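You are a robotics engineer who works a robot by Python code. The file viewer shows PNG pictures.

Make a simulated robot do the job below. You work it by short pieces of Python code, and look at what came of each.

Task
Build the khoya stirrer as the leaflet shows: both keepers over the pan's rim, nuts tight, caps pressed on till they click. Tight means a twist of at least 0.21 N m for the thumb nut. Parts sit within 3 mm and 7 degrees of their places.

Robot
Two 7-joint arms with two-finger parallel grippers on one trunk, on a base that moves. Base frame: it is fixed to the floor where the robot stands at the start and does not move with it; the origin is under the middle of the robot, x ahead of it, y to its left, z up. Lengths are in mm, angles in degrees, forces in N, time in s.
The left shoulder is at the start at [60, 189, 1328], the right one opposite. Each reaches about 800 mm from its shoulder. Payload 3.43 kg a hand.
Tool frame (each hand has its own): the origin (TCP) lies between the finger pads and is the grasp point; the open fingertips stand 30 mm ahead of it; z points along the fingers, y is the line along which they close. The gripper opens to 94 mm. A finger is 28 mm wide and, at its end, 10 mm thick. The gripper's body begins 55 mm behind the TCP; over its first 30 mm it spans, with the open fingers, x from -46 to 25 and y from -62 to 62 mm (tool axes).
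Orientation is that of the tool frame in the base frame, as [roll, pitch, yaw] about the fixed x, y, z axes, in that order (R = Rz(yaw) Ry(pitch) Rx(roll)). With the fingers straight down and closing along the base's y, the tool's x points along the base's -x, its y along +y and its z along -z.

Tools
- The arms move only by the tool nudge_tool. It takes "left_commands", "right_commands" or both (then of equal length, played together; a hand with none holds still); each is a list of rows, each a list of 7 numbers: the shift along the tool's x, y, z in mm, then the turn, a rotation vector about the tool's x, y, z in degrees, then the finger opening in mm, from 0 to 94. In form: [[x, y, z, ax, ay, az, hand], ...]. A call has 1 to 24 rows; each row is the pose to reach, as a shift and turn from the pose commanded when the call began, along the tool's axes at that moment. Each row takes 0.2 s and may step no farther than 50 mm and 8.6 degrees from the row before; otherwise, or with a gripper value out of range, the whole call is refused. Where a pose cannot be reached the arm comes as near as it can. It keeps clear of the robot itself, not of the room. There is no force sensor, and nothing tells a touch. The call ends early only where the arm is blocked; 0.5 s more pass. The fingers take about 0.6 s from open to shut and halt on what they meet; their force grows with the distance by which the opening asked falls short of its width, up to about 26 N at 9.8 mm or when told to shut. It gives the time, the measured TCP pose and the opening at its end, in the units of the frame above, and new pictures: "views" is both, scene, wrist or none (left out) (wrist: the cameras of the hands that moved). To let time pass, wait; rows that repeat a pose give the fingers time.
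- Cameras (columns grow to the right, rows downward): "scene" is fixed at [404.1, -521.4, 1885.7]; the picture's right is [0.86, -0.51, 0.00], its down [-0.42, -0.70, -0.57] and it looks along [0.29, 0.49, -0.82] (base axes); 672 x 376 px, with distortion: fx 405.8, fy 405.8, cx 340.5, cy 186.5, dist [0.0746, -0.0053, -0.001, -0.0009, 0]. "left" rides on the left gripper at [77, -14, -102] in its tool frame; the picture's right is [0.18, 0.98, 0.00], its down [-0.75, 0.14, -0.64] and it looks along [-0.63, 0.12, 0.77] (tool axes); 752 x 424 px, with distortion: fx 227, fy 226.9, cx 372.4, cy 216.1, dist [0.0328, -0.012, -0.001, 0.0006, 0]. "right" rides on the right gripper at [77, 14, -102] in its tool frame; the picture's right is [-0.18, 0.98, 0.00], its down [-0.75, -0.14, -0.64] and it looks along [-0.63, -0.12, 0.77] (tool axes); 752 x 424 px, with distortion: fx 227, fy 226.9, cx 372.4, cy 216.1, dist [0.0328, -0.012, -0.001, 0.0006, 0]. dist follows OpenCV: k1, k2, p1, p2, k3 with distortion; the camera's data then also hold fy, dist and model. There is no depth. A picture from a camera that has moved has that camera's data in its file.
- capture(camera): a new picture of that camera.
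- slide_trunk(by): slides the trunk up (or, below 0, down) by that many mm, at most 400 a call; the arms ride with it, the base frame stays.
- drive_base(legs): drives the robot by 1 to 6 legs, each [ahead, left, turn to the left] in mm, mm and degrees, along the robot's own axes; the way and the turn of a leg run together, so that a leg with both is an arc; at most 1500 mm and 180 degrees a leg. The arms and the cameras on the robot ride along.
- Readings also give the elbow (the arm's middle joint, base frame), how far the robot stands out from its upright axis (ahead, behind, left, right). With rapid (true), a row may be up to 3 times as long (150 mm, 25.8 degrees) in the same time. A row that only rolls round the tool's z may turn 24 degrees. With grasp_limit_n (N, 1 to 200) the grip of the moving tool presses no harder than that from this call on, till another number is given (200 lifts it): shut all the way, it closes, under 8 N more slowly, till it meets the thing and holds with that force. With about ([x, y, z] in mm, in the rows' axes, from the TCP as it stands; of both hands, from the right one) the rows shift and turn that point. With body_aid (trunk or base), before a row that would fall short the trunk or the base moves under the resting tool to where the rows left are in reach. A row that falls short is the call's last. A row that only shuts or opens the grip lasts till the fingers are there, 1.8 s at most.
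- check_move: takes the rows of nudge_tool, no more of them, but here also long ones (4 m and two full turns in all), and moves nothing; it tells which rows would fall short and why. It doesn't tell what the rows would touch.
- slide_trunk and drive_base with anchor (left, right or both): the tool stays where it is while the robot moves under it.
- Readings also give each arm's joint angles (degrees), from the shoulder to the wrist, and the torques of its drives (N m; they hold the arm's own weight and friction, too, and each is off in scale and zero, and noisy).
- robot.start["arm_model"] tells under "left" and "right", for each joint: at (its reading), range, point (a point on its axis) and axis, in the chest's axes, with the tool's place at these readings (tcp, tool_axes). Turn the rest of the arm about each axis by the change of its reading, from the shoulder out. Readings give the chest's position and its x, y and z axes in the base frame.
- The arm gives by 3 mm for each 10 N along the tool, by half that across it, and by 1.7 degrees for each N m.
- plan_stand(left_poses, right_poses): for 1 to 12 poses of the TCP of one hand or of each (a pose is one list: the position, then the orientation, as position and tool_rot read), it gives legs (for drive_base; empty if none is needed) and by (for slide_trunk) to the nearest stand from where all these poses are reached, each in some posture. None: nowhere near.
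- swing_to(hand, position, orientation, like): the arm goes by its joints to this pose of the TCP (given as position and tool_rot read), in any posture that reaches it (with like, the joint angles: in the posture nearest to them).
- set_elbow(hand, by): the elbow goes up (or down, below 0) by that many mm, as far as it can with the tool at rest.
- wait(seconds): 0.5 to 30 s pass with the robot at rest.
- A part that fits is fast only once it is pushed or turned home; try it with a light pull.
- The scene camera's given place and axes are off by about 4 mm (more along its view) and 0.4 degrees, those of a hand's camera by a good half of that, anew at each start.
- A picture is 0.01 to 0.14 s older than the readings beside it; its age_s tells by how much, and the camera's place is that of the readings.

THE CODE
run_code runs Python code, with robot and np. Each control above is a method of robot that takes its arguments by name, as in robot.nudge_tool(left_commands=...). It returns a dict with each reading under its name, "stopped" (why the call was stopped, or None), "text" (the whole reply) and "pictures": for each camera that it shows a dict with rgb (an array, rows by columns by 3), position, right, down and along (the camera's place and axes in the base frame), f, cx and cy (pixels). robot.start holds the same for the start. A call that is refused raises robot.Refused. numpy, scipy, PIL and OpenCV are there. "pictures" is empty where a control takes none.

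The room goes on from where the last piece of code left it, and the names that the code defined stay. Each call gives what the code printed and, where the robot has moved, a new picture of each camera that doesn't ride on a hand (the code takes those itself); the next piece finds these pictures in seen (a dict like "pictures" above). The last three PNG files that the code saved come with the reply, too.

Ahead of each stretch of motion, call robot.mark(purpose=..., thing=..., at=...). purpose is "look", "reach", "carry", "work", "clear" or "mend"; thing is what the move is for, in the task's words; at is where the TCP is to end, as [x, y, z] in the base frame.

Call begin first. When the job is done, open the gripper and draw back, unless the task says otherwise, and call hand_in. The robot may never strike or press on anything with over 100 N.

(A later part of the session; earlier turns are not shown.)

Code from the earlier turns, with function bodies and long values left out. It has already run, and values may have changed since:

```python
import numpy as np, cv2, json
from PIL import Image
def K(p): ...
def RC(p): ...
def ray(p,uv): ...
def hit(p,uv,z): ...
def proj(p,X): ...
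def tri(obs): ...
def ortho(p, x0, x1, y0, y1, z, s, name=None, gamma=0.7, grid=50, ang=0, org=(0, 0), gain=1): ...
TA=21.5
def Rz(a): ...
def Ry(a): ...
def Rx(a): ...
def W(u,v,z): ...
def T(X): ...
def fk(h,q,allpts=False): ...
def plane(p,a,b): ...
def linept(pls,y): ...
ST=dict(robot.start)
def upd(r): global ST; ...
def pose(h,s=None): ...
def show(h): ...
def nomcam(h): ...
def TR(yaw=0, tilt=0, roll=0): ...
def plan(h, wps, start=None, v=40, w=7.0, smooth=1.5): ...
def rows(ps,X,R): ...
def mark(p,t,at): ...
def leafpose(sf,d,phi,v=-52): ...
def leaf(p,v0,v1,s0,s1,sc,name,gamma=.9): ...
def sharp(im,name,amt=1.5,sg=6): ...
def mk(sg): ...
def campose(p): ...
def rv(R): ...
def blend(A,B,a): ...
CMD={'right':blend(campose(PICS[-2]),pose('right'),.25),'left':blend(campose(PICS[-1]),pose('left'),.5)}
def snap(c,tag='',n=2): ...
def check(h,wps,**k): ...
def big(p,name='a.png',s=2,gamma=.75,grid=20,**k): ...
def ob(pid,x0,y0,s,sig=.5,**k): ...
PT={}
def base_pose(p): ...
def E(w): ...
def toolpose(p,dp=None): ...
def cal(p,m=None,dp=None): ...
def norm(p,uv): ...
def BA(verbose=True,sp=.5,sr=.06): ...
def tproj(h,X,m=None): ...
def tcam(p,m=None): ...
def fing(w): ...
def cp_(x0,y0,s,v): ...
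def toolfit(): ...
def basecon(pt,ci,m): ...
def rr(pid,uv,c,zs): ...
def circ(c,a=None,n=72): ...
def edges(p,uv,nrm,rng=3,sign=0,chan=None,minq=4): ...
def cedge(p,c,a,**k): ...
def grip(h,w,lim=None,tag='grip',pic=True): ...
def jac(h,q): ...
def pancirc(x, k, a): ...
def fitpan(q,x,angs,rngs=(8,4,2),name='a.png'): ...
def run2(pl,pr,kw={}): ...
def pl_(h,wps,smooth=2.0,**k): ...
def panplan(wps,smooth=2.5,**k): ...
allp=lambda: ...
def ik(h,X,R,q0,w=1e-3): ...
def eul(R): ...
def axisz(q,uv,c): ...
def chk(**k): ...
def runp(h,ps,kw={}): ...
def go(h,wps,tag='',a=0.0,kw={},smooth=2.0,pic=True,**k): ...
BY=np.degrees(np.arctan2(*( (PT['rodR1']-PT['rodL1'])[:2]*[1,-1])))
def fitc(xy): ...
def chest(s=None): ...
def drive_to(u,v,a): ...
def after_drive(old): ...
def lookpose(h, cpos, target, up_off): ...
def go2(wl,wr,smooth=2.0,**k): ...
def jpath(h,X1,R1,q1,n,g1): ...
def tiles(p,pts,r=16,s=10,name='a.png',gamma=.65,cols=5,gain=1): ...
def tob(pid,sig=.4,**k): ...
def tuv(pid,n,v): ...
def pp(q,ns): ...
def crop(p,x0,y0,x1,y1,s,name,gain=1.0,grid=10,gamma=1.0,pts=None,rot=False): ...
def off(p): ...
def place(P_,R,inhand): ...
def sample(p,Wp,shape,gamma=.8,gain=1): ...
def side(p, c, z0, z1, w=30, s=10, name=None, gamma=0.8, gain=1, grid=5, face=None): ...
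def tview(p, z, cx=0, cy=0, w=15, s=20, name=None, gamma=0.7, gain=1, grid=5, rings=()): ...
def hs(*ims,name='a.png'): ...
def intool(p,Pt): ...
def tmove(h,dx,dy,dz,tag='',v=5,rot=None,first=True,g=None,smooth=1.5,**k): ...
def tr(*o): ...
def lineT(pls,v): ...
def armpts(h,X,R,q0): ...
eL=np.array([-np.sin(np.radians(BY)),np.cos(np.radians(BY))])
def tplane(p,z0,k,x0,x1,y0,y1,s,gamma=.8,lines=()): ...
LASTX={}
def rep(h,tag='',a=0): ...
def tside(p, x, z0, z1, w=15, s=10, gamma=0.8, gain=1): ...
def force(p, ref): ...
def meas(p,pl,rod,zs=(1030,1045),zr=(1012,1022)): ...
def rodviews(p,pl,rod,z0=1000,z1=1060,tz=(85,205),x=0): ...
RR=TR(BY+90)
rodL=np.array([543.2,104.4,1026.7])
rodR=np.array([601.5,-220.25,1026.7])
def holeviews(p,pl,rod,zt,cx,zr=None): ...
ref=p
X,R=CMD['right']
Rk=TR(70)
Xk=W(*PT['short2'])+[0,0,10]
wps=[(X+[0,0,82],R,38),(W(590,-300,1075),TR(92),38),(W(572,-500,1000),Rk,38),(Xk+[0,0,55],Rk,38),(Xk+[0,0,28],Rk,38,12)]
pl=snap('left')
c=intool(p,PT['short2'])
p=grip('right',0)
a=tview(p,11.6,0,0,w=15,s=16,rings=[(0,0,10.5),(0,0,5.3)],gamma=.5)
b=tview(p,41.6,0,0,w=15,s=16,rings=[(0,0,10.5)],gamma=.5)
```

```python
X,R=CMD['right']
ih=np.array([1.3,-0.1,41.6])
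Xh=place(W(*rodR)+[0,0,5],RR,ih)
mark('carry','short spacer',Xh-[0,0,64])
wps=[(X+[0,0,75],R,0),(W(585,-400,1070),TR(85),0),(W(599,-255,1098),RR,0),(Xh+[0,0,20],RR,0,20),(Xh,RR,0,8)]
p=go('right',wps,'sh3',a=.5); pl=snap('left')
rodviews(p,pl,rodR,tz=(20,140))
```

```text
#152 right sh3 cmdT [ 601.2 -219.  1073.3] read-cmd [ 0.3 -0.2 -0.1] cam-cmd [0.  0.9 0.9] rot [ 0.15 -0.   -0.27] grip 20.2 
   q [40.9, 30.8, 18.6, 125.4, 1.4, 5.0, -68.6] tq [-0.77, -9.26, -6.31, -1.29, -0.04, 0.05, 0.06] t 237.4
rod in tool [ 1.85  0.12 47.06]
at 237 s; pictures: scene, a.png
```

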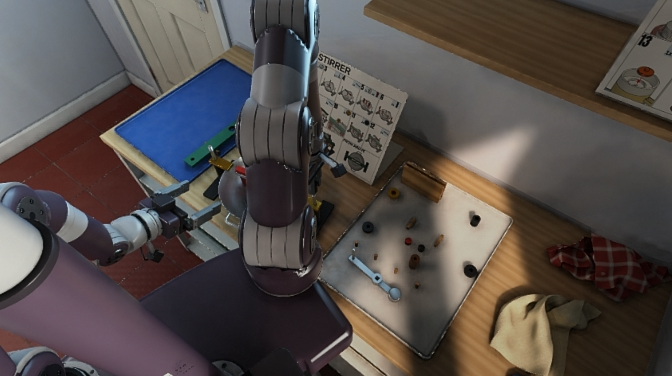

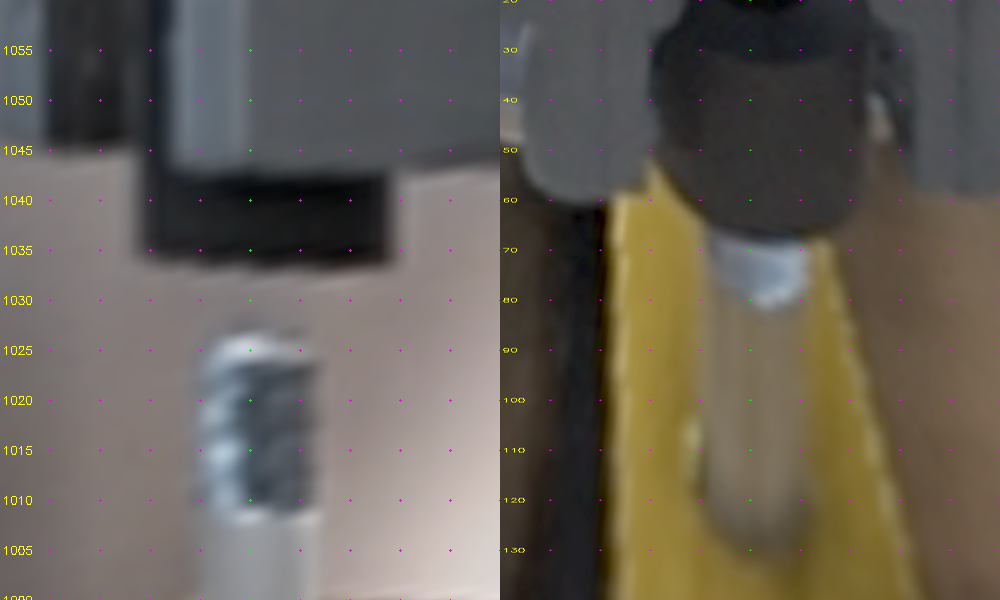

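```python
ref=p
p=tmove('right',-0.3,-0.2,12.5,'sh4',v=5); pl=snap('left');print(force(p,ref))
rodviews(p,pl,rodR,tz=(20,140))
```

```text
#154 right sh4 cmdT [ 601.4 -218.3 1061.2] read-cmd [-0.6 -1.1  0.7] cam-cmd [-0.8 -0.4  1.1] rot [ 0.26  0.03 -0.27] grip 20.2 
   q [40.8, 32.7, 19.7, 124.2, 2.0, 3.2, -69.1] tq [0.11, -9.75, -6.16, -0.92, -0.04, -0.01, 0.05] t 238.8
-0.7401226071640806
rod in tool [ 1.75 -0.26 35.11]
at 239 s; pictures: scene, a.png
```

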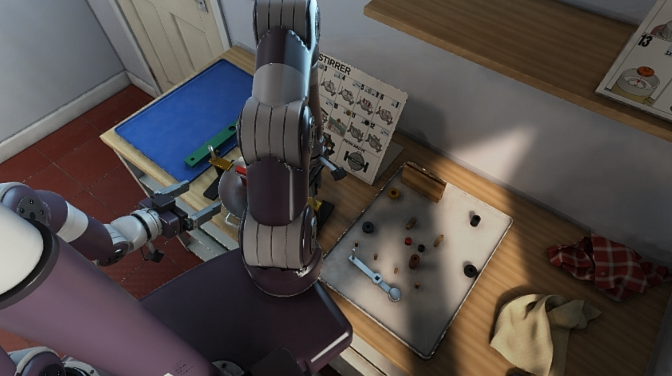

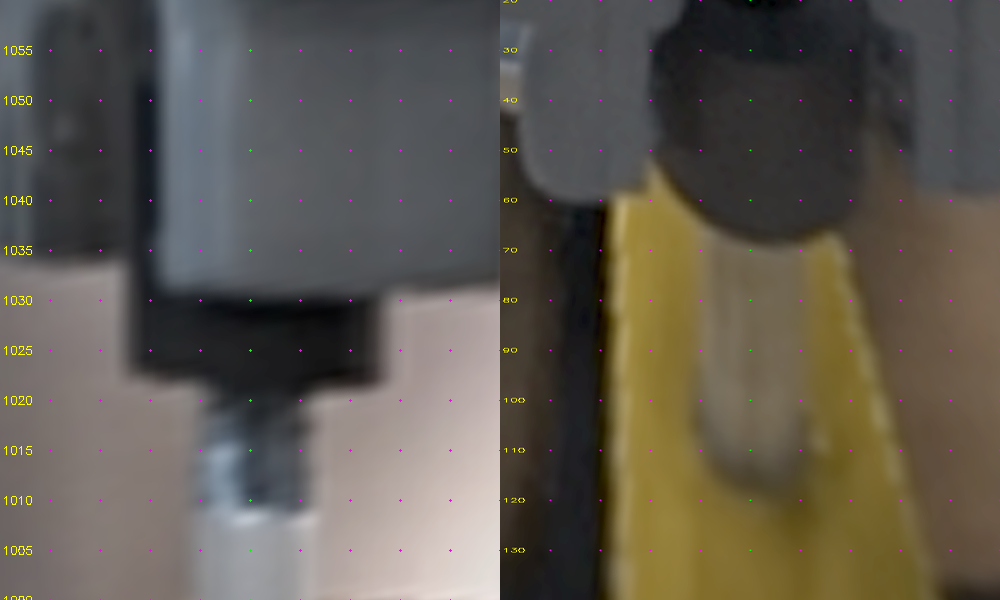

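```python
p=tmove('right',0.1,0,54.5,'sh5',v=14); pl=snap('left');print(force(p,ref))
side(cal(pl),rodR,945,1025,w=40,s=8,face=BY+90,name='a.png')
X,R=CMD['right']
Xk=W(*PT['short1'])+[0,0,11.5]
for yaw,tilt in [(-20,0),(-20,3),(-20,6),(-20,-3),(-20,-6)]:
    Rk=TR(yaw,tilt)
    wps=[(X+[0,0,65],R,38),(W(680,-330,1070),TR(60),38),(W(820,-520,990),TR(yaw+10),38),(Xk+[0,0,30],Rk,38),(Xk,Rk,38)]
    print(yaw,tilt,T(Rk[:,2]).round(2));r=check('right',wps)
```

```text
#156 right sh5 cmdT [ 601.5 -218.3 1006.7] read-cmd [-0.9 -1.1  0.9] cam-cmd [-1.5  0.5  0.2] rot [ 0.23 -0.03 -0.2 ] grip 20.3 
   q [40.8, 42.8, 23.5, 117.8, -1.7, -4.4, -65.4] tq [-0.13, -10.47, -4.93, 1.0, 0.05, 0.37, 0.03] t 240.3
-0.584140411518366
-20 0 [ 0.  0. -1.]
23 right hand would fall short: row 23 (row 23: joint 6 at its end (1 is at the shoulder); short by 14.0 mm and 0.0 degrees; the last pose is in reach with the trunk moved by -50.0 mm; with body_aid the robot looks for a place from which the rows are in reach)
-20 3 [ 0.05 -0.02 -1.  ]
23 every row is in reach
-20 6 [ 0.1  -0.04 -0.99]
23 every row is in reach
-20 -3 [-0.05  0.02 -1.  ]
23 right hand would fall short: row 22, 23 (row 22: joint 6 at its end (1 is at the shoulder); short by 21.0 mm and 1.0 degrees; no clear posture reaches the last pose from here; it does with the base -71.0 mm ahead and -71.0 to the left; it does with the tool turned by [1.0, -30.0, 0.0] degrees about the base axes; with body_aid the robot looks for a place from which the rows are in reach)
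-20 -6 [-0.1   0.04 -0.99]
23 right hand would fall short: row 21, 22, 23 (row 21: joint 6 at its end (1 is at the shoulder); short by 6.0 mm and 1.0 degrees; no clear posture reaches the last pose from here; it does with the base -71.0 mm ahead and -71.0 to the left; it does with the tool turned by [1.0, -30.0, 0.0] degrees about the base axes; with body_aid the robot looks for a place from which the rows are in reach)
at 240 s; pictures: scene, a.png
```

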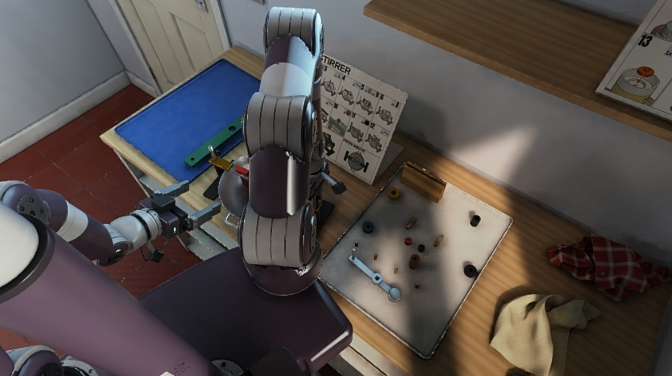

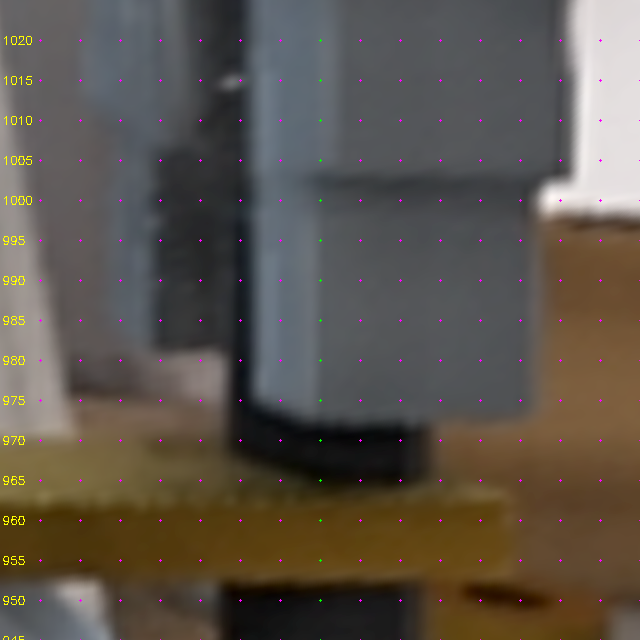

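```python
X,R=CMD['right']
mark('clear','short spacer',X+[0,0,65])
grip('right',38,pic=False)
Rk=TR(-20,4)
Xk=place(W(*PT['short1']),Rk,np.array([0.7,0,11.5]))
mark('reach','short spacer',Xk)
wps=[(X+[0,0,65],R,38),(W(680,-330,1070),TR(60),38),(W(820,-520,990),TR(-10,3),38),(Xk+[0,0,50],Rk,38),(Xk+[0,0,27],Rk,38,12)]
p=go('right',wps,'sh6',a=.5); pl=snap('left')
c=intool(p,PT['short1']);print(c)
tview(p,c[2],0,0,w=30,s=12,name='b.png',rings=[(c[0],c[1],5.3),(c[0],c[1],10.5)],gamma=.5)
side(cal(pl),rodR+20*np.append(eL[:2],0),940,1035,w=60,s=7,face=BY+90,name='c.png')
ortho(cal(p),850,910,-610,-550,893.1,10,name='a.png',grid=5,ang=TA,gamma=.5)
```

```text
#158 right sh6 cmdT [ 877.4 -580.   931.6] read-cmd [-1.1 -0.4 -0.6] cam-cmd [-0.5  0.   1. ] rot [ 0.37 -0.01 -0.09] grip 37.7 
   q [95.6, 91.5, -2.6, 44.4, 0.7, 42.8, -2.4] tq [-0.36, -16.61, -9.28, -3.97, 0.05, 0.03, 0.07] t 246.9
[ 1.92  0.14 38.81]
at 247 s; pictures: scene, b.png, c.png, a.png
```

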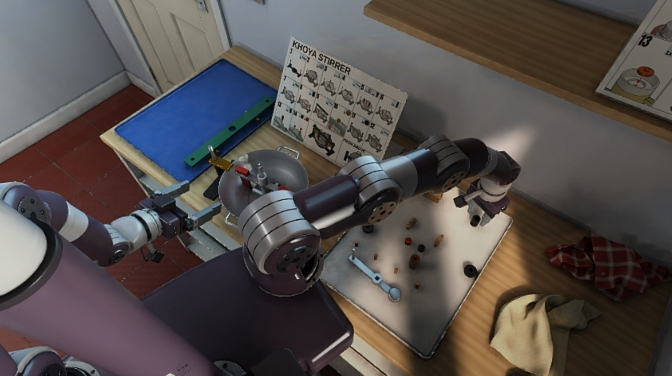

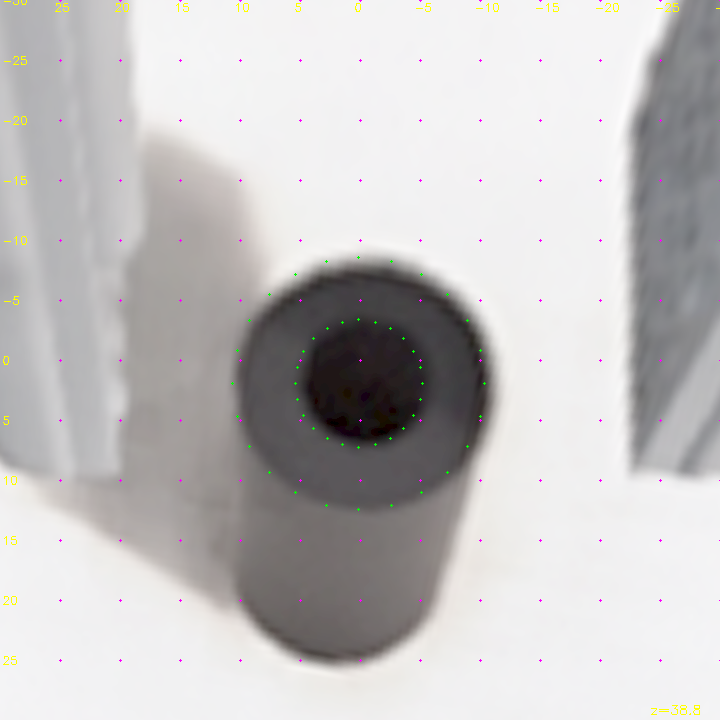

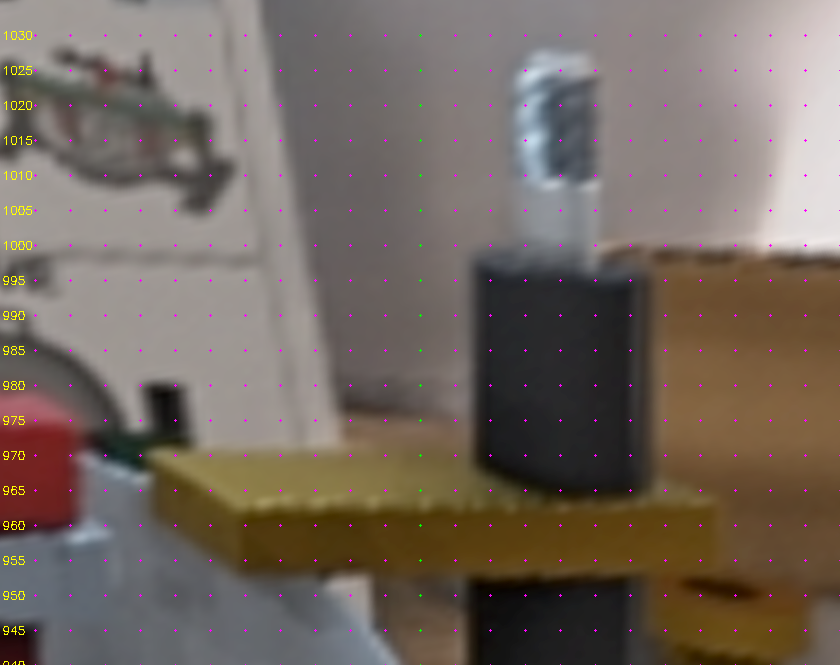

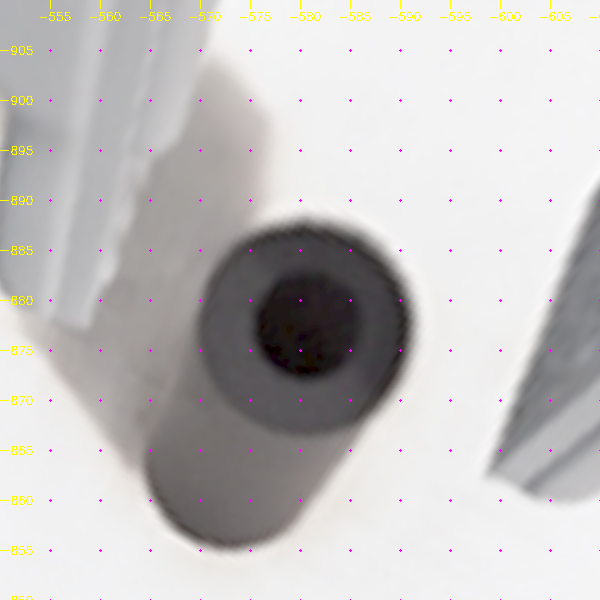

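```python
X,R=CMD['right']
p=go('right',[(X+R@[0,-0.4,0]-[0,0,27],R,38,10)],'sh7')
p=grip('right',0)
a=tview(p,11.9,0,0,w=15,s=16,rings=[(0,0,10.5),(0,0,5.3)],gamma=.5)
b=tview(p,41.0,0,0,w=15,s=16,rings=[(2,0,10.5)],gamma=.6)
hs(a,b,name='a.png')
```

```text
#160 right sh7 cmdT [ 876.7 -580.5  904.9] read-cmd [-1.4  0.3 -0.8] cam-cmd [-1.1  0.8  0.3] rot [-0.03 -0.03 -0.04] grip 37.7 
   q [95.6, 98.5, -4.3, 37.4, 0.3, 44.3, -2.1] tq [-0.23, -16.84, -9.01, -3.84, 0.03, -0.12, 0.07] t 248.2
#161 grip grip 19.7 read-cmd [-1.2  0.2 -1.2] cam-cmd [-0.9  0.7 -0.1] tq [-0.04, -16.93, -9.36, -3.85, 0.01, -0.05, 0.03] t 248.8
at 249 s; pictures: scene, a.png
```

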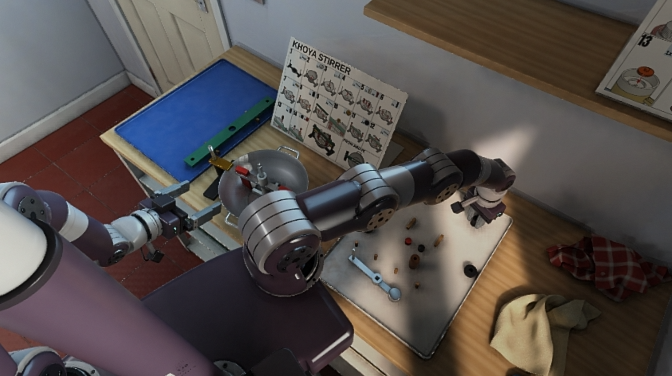

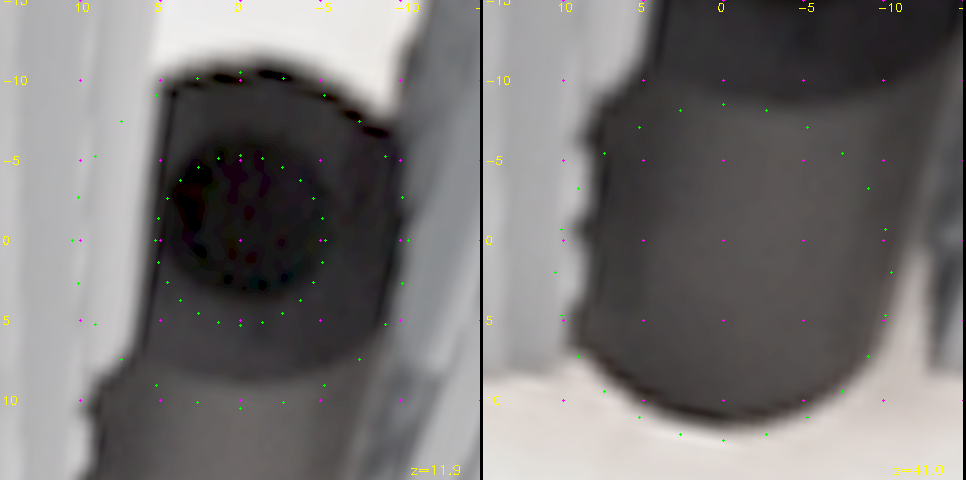

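```python
X,R=CMD['right']
ih=np.array([1.2,0,41.0]);R4=TR(BY+90,4)
Xh=place(W(*rodL)+[0,0,5],R4,ih)
mark('carry','short spacer',Xh-[0,0,64])
wps=[(X+[0,0,60],R,0),(W(760,-420,1055),TR(15,4),0),(W(630,-150,1120),TR(70,4),0),(W(555,60,1112),R4,0),(Xh+[0,0,22],R4,0,20),(Xh,R4,0,8)]
p=go('right',wps,'sh8',a=.5); pl=snap('left')
def rodviews2(p,pl,rod,z0=1000,z1=1060,zz=(940,1060),yaw=BY+90):
    print('rod in tool',intool(p,rod).round(2))
    a=side(cal(pl),rod,z0,z1,w=25,s=10,face=BY+90)
    b=side(cal(p),rod,zz[0],zz[1],w=25,s=10,face=yaw+90,gamma=.6,grid=5);b=np.array(Image.fromarray(b).resize((500,a.shape[0]),Image.LANCZOS))
    hs(a,b,name='a.png')
rodviews2(p,pl,rodL)
```

```text
#162 right sh8 cmdT [ 543.5  102.8 1072.7] read-cmd [-0.5 -0.4  1.6] cam-cmd [-0.4  0.8  2.1] rot [0.15 0.23 0.1 ] grip 19.7 
   q [5.5, 56.8, 8.4, 73.6, 3.8, 37.7, -35.0] tq [0.15, -15.16, -9.2, -3.84, 0.03, 0.07, 0.11] t 256.0
rod in tool [ 2.18 -0.55 47.71]
at 256 s; pictures: scene, a.png
```

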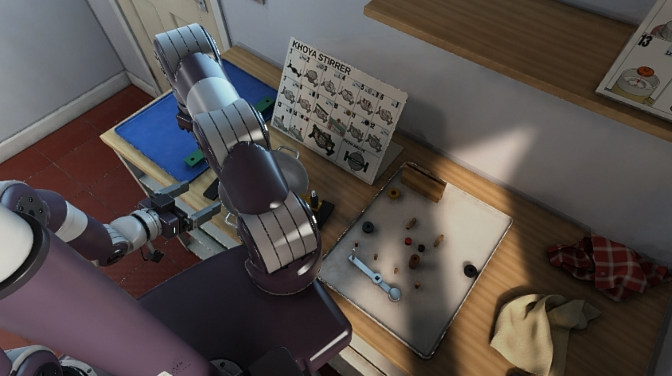

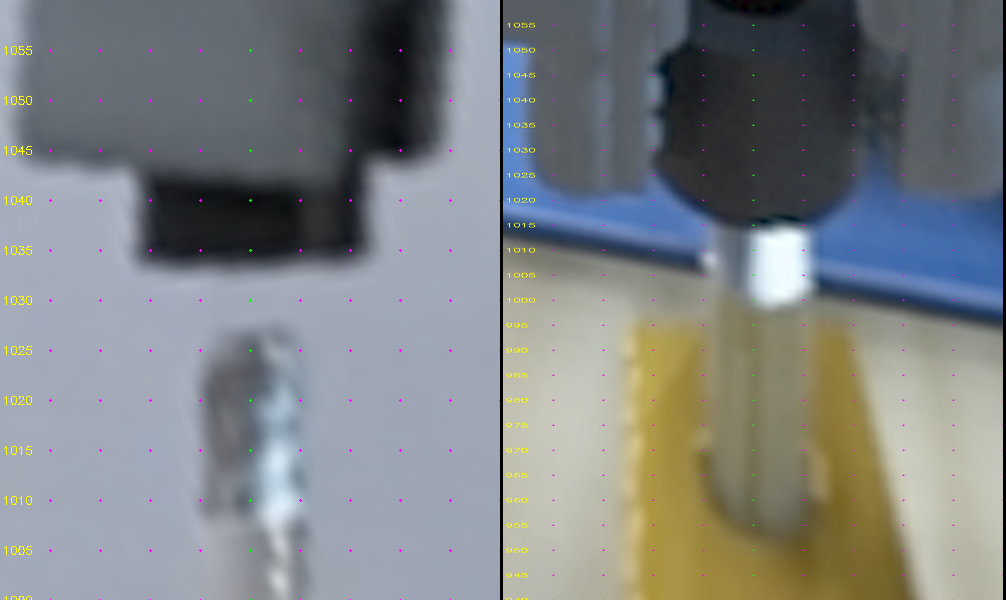

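```python
a=tview(p,40.5,0,0,w=18,s=16,rings=[(1.2,0,10.5)],gamma=.5)
b=tside(p,2.2,20,100,w=20,s=12,gamma=.55)
hs(a,b,name='a.png')
```

```text
at 256 s; pictures: a.png
```

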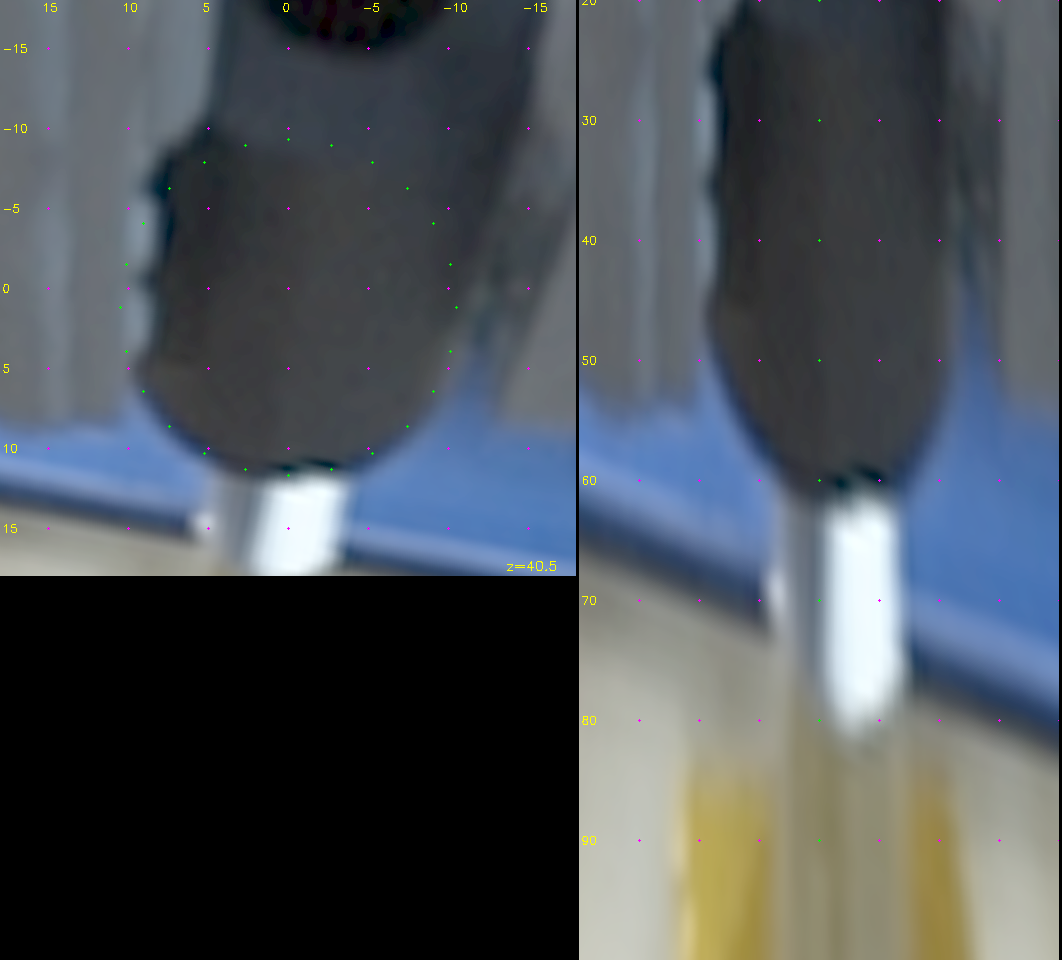

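```python
ref=p
X,R=CMD['right'];d=TR(BY+90)@[-0.3,-1.3,0]
p=go('right',[(X+d-[0,0,2],R,0,4),(X+d-[0,0,12],R,0,5)],'sh9',smooth=1.5); pl=snap('left');print(force(p,ref))
rodviews2(p,pl,rodL)
```

```text
#164 right sh9 cmdT [ 544.4  103.6 1062.2] read-cmd [-0.  -1.6 -1. ] cam-cmd [-0.2  0.6 -0.2] rot [0.15 0.17 0.04] grip 19.7 
   q [5.6, 58.3, 8.8, 72.8, 4.0, 36.5, -35.3] tq [0.73, -14.87, -8.46, -2.73, -0.11, 0.3, 0.04] t 257.3
1.4905093766088844
rod in tool [ 1.38  0.79 35.14]
at 257 s; pictures: scene, a.png
```

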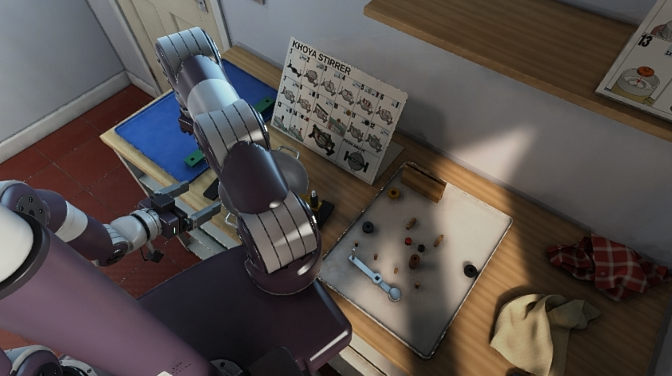

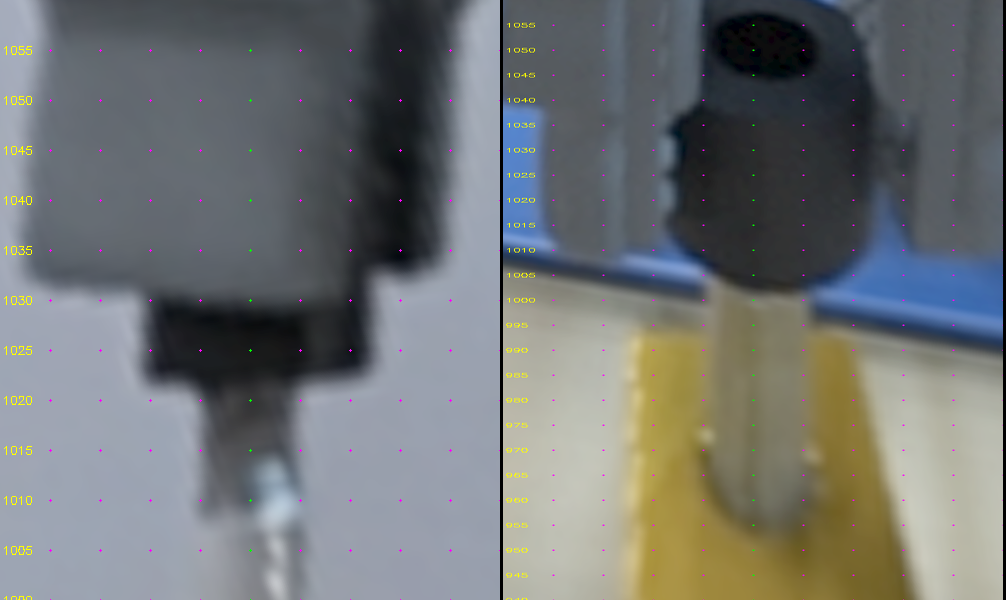

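```python
X,R=CMD['right'];d=TR(BY+90)@[-0.5,0.1,0]
p=go('right',[(X+d-[0,0,54.3],R,0,14)],'sh10'); pl=snap('left');print(force(p,ref))
side(cal(pl),rodL,945,1025,w=40,s=8,face=BY+90,name='a.png')
Image.fromarray(p['rgb']).save('b.png')
ortho(cal(162),490,900,170,270,891.8,2.2,name='c.png',grid=20,ang=TA)
```

```text
#166 right sh10 cmdT [ 544.2  104.  1007.9] read-cmd [-0.  -0.9  0.5] cam-cmd [-0.7  0.  -0. ] rot [ 0.1  -0.16  0.15] grip 19.7 
   q [5.4, 65.8, 9.8, 67.8, 3.8, 33.0, -35.1] tq [-0.06, -16.09, -8.84, -3.32, 0.14, -0.08, 0.0] t 258.9
-0.549191208154005
at 259 s; pictures: scene, a.png, b.png, c.png
```

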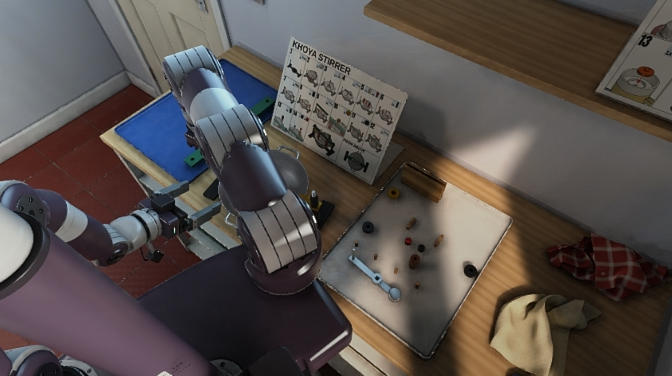

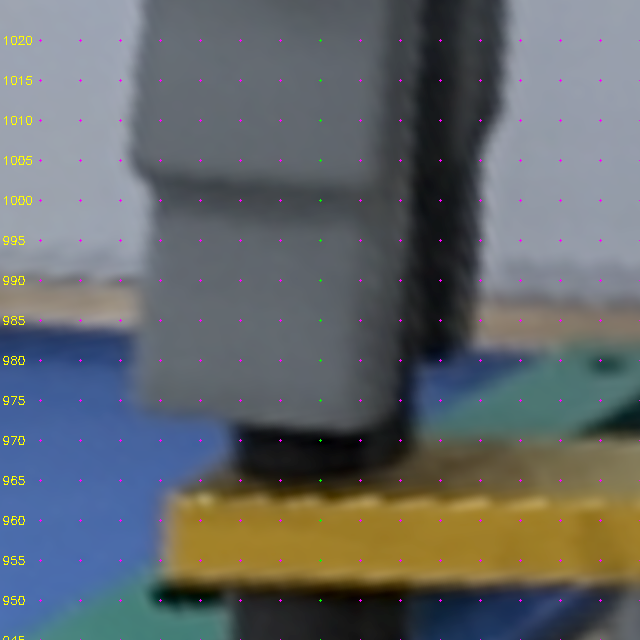

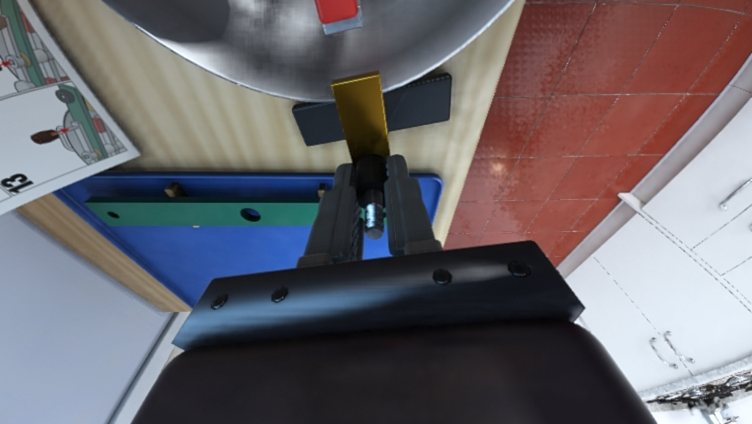

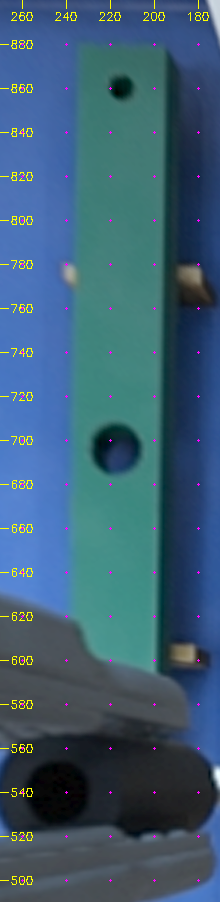

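```python
poses={'bridge':((696,218,911),-1),'bridgeUp':((660,150,1090),30),'brHover':((572.4,-58,1075),100),'brSeat':((572.4,-58,1028),100),
 'bush':((814,-344,897),0),'bushH':((572,-59,1090),60),'nut1':((674,-350,897),0),'nut2':((733,-639,897),-30),'nutR':((601.5,-220,1065),0),'nutL':((543,104,1065),60),
 'crank':((564,-457,898),90),'grip':((659,-510,920),0),'gripH':((587,-142,1145),45),'cap':((713,-502,896),0)}
for dv in (90,120,170,185,200):
    out=[]
    for k,(P_,y) in poses.items():
        q,e=ik('right',W(P_[0],P_[1]-dv,P_[2]),TR(y),np.array([40,50,10,90,0,10,0.]))
        out.append(f'{k}:{e:.0f}/J4={q[3]:.0f}')
    print(dv,' '.join(out))
```

```text
90 bridge:33/J4=20 bridgeUp:0/J4=68 brHover:0/J4=119 brSeat:0/J4=114 bush:0/J4=68 bushH:0/J4=121 nut1:0/J4=95 nut2:0/J4=48 nutR:0/J4=122 nutL:0/J4=94 crank:0/J4=69 grip:0/J4=89 gripH:0/J4=132 cap:0/J4=78
120 bridge:18/J4=23 bridgeUp:0/J4=76 brHover:0/J4=123 brSeat:0/J4=113 bush:0/J4=67 bushH:0/J4=125 nut1:0/J4=93 nut2:0/J4=35 nutR:0/J4=130 nutL:0/J4=100 crank:0/J4=73 grip:0/J4=86 gripH:0/J4=135 cap:0/J4=74
170 bridge:0/J4=38 bridgeUp:0/J4=87 brHover:0/J4=125 brSeat:0/J4=123 bush:0/J4=63 bushH:0/J4=130 nut1:0/J4=88 nut2:18/J4=21 nutR:0/J4=130 nutL:0/J4=109 crank:0/J4=85 grip:0/J4=79 gripH:0/J4=139 cap:0/J4=67
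185 bridge:0/J4=46 bridgeUp:0/J4=90 brHover:0/J4=124 brSeat:0/J4=124 bush:0/J4=62 bushH:0/J4=130 nut1:0/J4=89 nut2:25/J4=20 nutR:0/J4=130 nutL:0/J4=112 crank:0/J4=90 grip:0/J4=76 gripH:0/J4=139 cap:0/J4=64
200 bridge:0/J4=51 bridgeUp:0/J4=92 brHover:0/J4=123 brSeat:0/J4=126 bush:0/J4=60 bushH:0/J4=130 nut1:0/J4=88 nut2:33/J4=20 nutR:0/J4=130 nutL:0/J4=114 crank:0/J4=86 grip:0/J4=74 gripH:0/J4=140 cap:0/J4=61
at 259 s; pictures: none, as the robot has not moved
```

```python
X,R=CMD['right']
mark('clear','short spacer',X+[0,0,70])
grip('right',40,pic=False)
go('right',[(X+[0,0,70],R,44)],pic=False)
mark('reach','bridge',W(696,218,911))
c,C=chest();hd=np.degrees(np.arctan2(C[1,0],C[0,0]))
d=Rz(-ST['robot x, y, heading'][2])@W(-2,172,0);print(d)
old=dict(ST)
r=upd(robot.drive_base(legs=[[float(d[0]),float(d[1]),0]]));print(r['text'][:300])
out=after_drive(old);LASTX.clear()
print(T(np.array(ST['robot x, y, heading'])*[1,1,0]),ST['robot x, y, heading'])
Image.fromarray(out['left']['rgb']).save('a.png');Image.fromarray(out['right']['rgb']).save('b.png')
```

```text
[164.44  50.48   0.  ]
time: 262.8
left_position: [305.9, 249.2, 1095.8]
left_tool_rot: [179.7, 66.6, -156.6]
left_grip_width: 93.9
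left_joint angles: [-26.2, 13.9, 84.9, 68.7, -50.0, -58.2, 10.1]
left_joint torques: [-0.35, -10.59, -8.57, -1.52, 0.2, -1.16, -0.16]
left_elbow: [102.1, 82.8, 1432.1]
right_position: [401.8,
#168 right drive cmdT [ 539.7  274.  1077.9] read-cmd [ 0.5  1.1 -0.6] cam-cmd [2.2 1.6 0.1] rot [-0.01  0.01 -0.04] grip 44.6 
   q [5.3, 56.2, 8.9, 73.1, 3.4, 38.3, -34.6] tq [0.2, -15.34, -8.74, -3.58, 0.11, -0.04, -0.01] t 262.8
#169 left drive cmdT [ 373.8  119.8 1095.8] read-cmd [ 2.1 -0.1  0. ] cam-cmd [ 3.   2.4 -0.2] rot [ 0.01 -0.18 -0.  ] grip 93.9 
   q [-26.2, 13.9, 84.9, 68.7, -50.0, -58.2, 10.1] tq [-0.35, -10.59, -8.57, -1.52, 0.2, -1.16, -0.16] t 262.8
[ 160.26 -208.98    0.  ] [225.7, -135.7, 95.2]
at 263 s; pictures: scene, a.png, b.png
```

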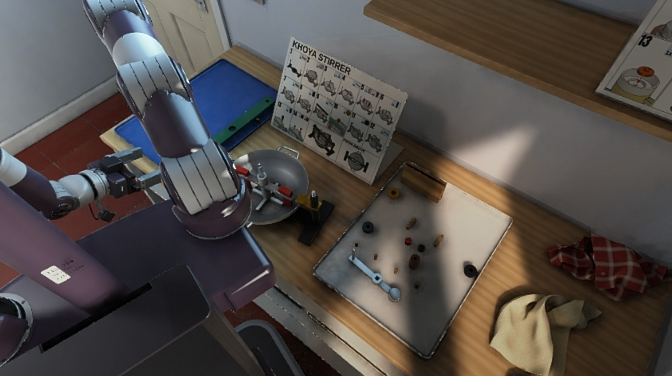

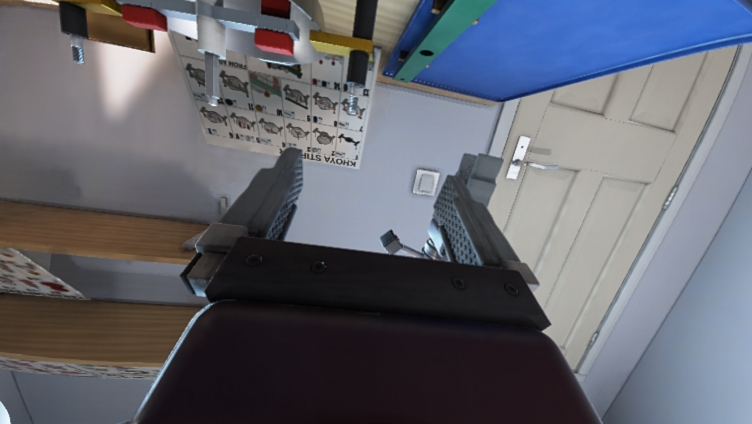

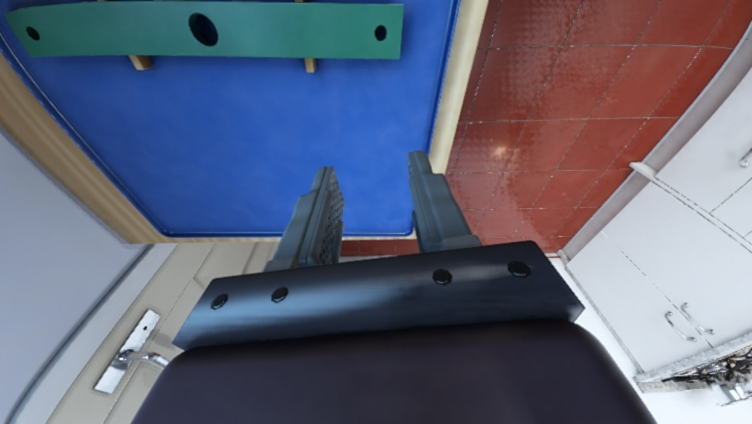

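```python
q=cal(168)
ims=[ortho(q,u-25,u+25,v-28,v+28,891.8,7,grid=5,ang=TA) for u,v in [(531,220),(696,218),(861,216)]]
hs(*ims,name='a.png')
ims=[side(cal(169),rodL,945,1035,w=40,s=6,face=BY+90),side(cal(169),rodR,945,1035,w=40,s=6,face=BY+90)]
hs(*ims,name='b.png')
side(cal(169),np.array([572.3,-59.3]),975,1055,w=40,s=8,face=BY+90,name='c.png')
```

```text
at 263 s; pictures: a.png, b.png, c.png
```

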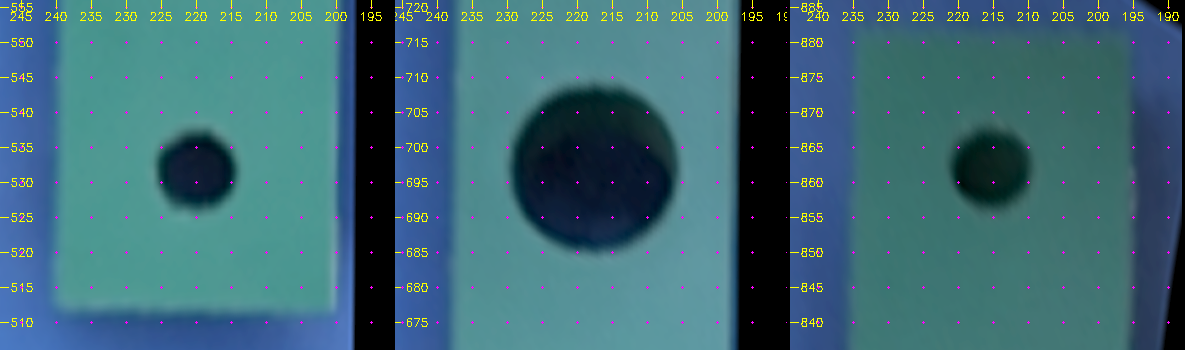

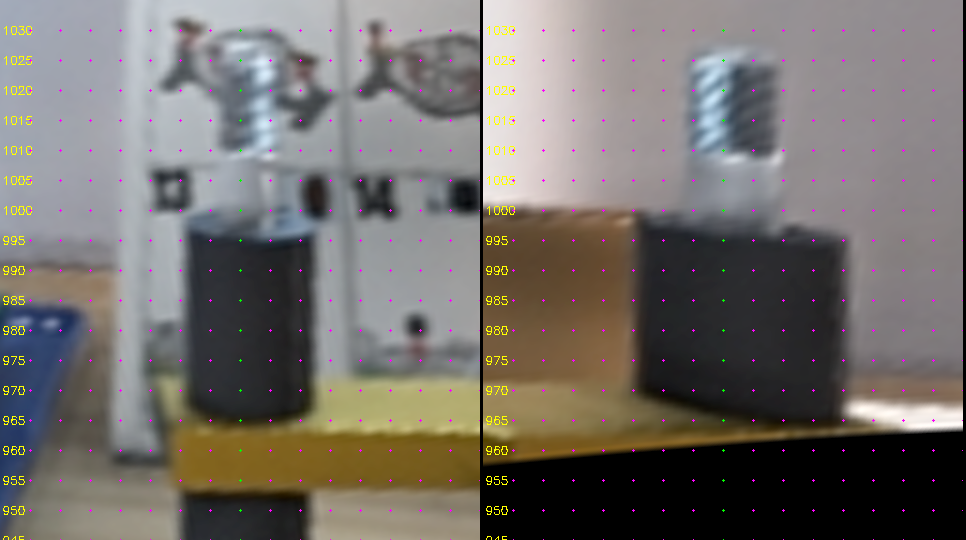

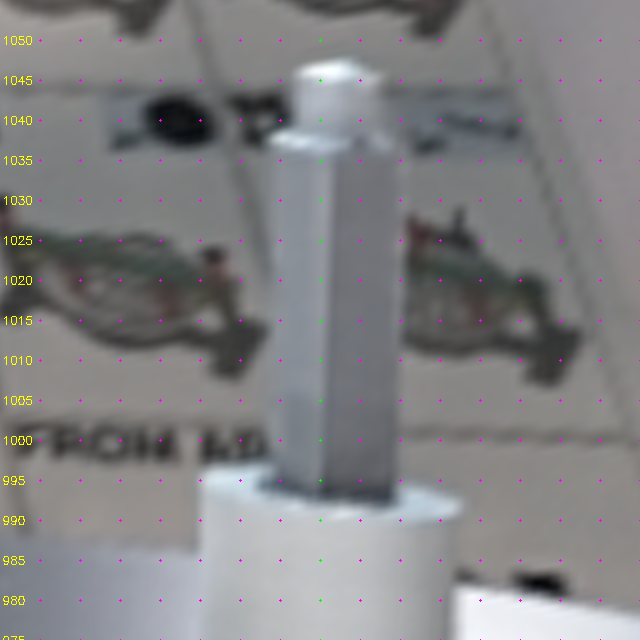

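```python
X,R=CMD['right']
Rk=TR(-0.8);Xk=W(696.5,217.8,907)
mark('reach','bridge',Xk)
wps=[(W(610,255,1050),TR(50,2),52),(W(685,221,975),TR(3),52),(Xk+[0,0,45],Rk,52,25),(Xk+[0,0,24],Rk,52,10)]
p=go('right',wps,'br1',a=.5)
c=intool(p,[696.9,217.6,891.8]);print(c)
tview(p,c[2],10,0,w=70,s=6.5,name='b.png',rings=[(c[0],c[1],12)],gamma=.7,grid=10)
Image.fromarray(p['rgb']).save('a.png')
```

```text
#170 right br1 cmdT [696.5 217.8 931. ] read-cmd [ 1.8 -1.3 -0.6] cam-cmd [ 0.9 -2.2 -0.4] rot [-0.05 -0.15  0.19] grip 51.9 
   q [22.4, 90.5, 1.9, 40.7, -0.1, 46.8, 51.9] tq [-0.33, -16.91, -9.02, -3.58, 0.03, -0.02, 0.06] t 267.1
[ 0.85  1.5  38.76]
at 267 s; pictures: scene, b.png, a.png
```

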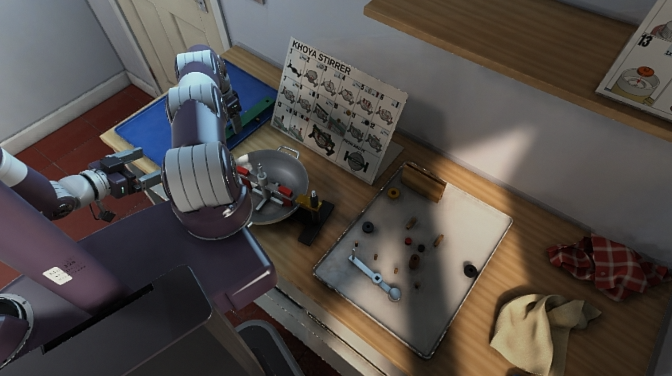

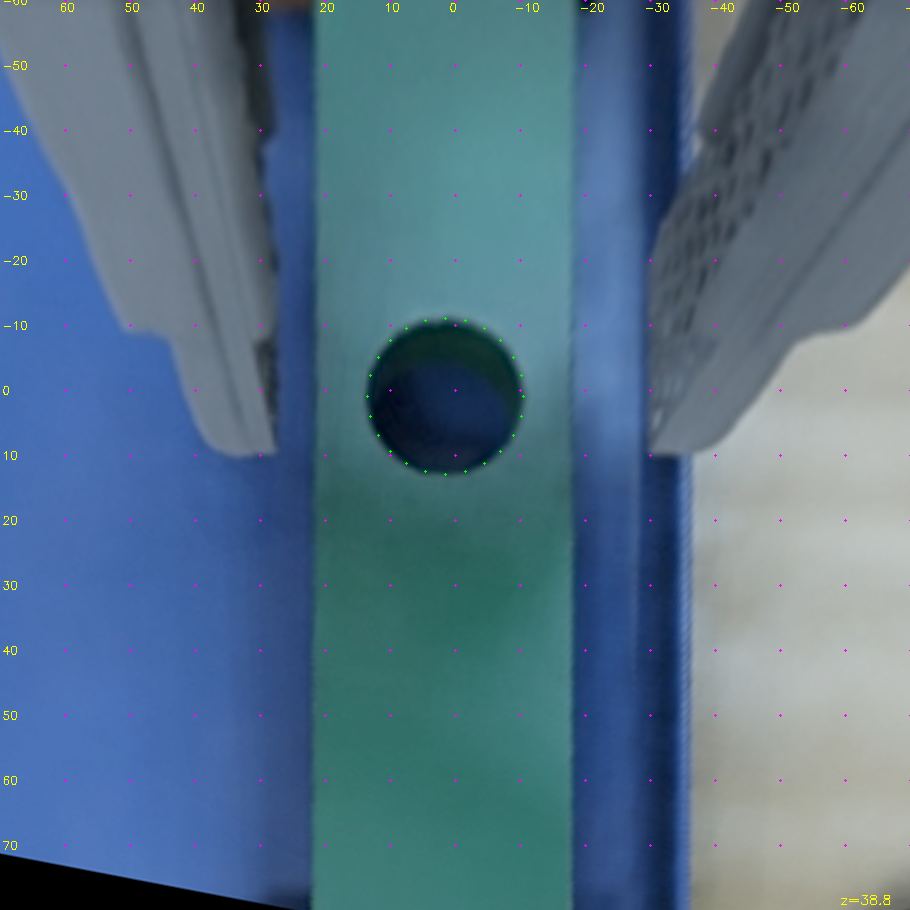

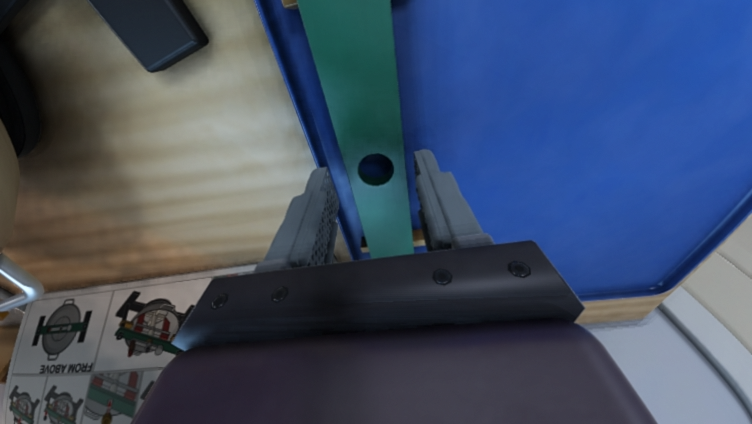

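```python
ref=p
p=tmove('right',0.6,1.3,23.5,'br2',v=9,g=50,rot=[0,0,0.15]);print(force(p,ref))
p=grip('right',0)
ref=p
tview(p,15.3,10,0,w=70,s=6.5,name='b.png',rings=[(0,0,12)],gamma=.7,grid=10)
```

```text
#171 right br2 cmdT [696.9 217.7 907.1] read-cmd [-1.2  1.1 -0.6] cam-cmd [0.4 1.8 0.5] rot [-0.06  0.07  0.29] grip 49.5 
   q [22.2, 98.5, -1.4, 33.1, -0.1, 49.9, 52.1] tq [0.2, -16.73, -9.37, -4.21, 0.1, -0.04, 0.06] t 268.5
-0.3700962077194368
#172 grip grip 39.5 read-cmd [-1.7  0.2 -0.8] cam-cmd [0.6 1.1 0.6] tq [0.01, -16.64, -9.91, -4.33, 0.05, 0.28, 0.02] t 269.5
at 270 s; pictures: scene, b.png
```

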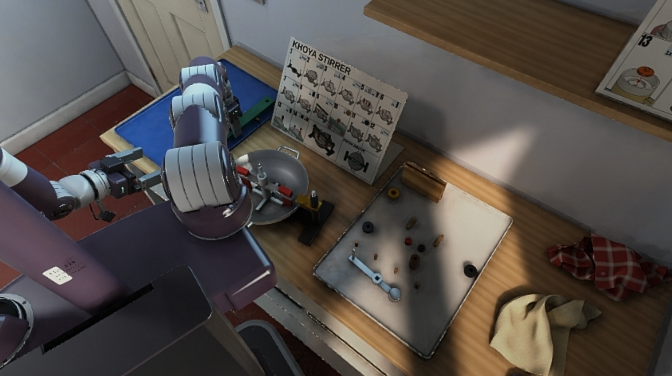

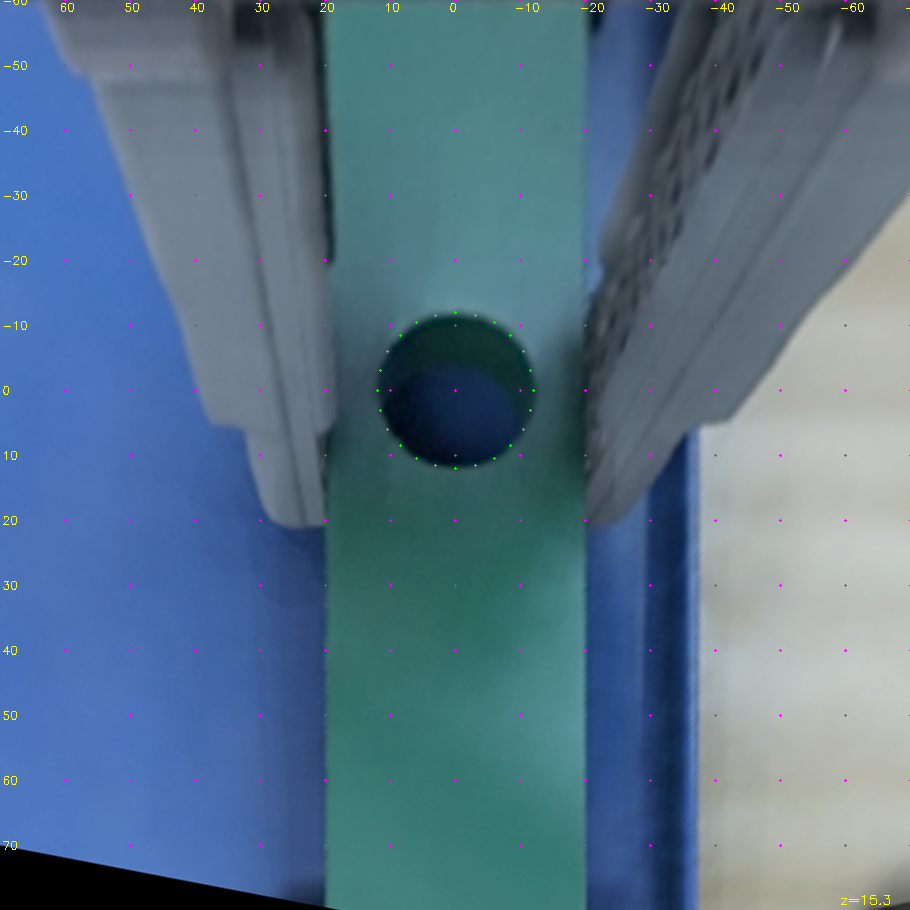

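```python
X,R=CMD['right']
mid=(rodL+rodR)/2;dv_=rodL-rodR;yawB=np.degrees(np.arctan2(dv_[1],dv_[0]));print(mid,yawB,np.linalg.norm(dv_))
RB=TR(yawB);ih=np.array([0,-0.2,27.5])
Xh=place(W(*mid)+[0,0,5.5],RB,ih)
mark('carry','bridge',Xh-[0,0,34])
wps=[(X+[0,0,30],R,0,14),(W(688,208,1062),TR(0),0),(W(640,110,1100),TR(45),0),(W(580,-42,1100),TR(97),0),(Xh+[0,0,30],RB,0,15),(Xh,RB,0,8)]
p=go('right',wps,'br3',a=.5,w=6); pl=snap('left')
print(intool(p,rodL).round(2),intool(p,rodR).round(2),intool(p,[572.3,-59.3,1045.5]).round(2))
ims=[side(cal(pl),rodL,995,1060,w=45,s=7,face=BY+90),side(cal(pl),rodR,995,1060,w=55,s=7,face=BY+90)]
hs(*ims,name='a.png')
tview(p,15.3,10,0,w=70,s=6.5,name='b.png',rings=[(0,0,12)],gamma=.7,grid=10)
Image.fromarray(p['rgb']).save('c.png')
```

```text
[ 572.35  -57.92 1026.7 ] 100.18055238237882 329.84316348834636
#173 right br3 cmdT [ 572.2  -58.  1059.7] read-cmd [ 0.  -0.8  0.2] cam-cmd [-0.   1.3  1.8] rot [0.09 0.19 0.17] grip 39.5 
   q [39.3, 22.5, 36.8, 119.0, 3.0, 1.6, -68.9] tq [0.44, -9.64, -6.91, -1.02, 0.1, 0.11, 0.02] t 276.4
[-164.45   -0.69   34.3 ] [165.39   0.19  33.88] [ 1.79  0.11 15.29]
at 276 s; pictures: scene, a.png, b.png, c.png
```

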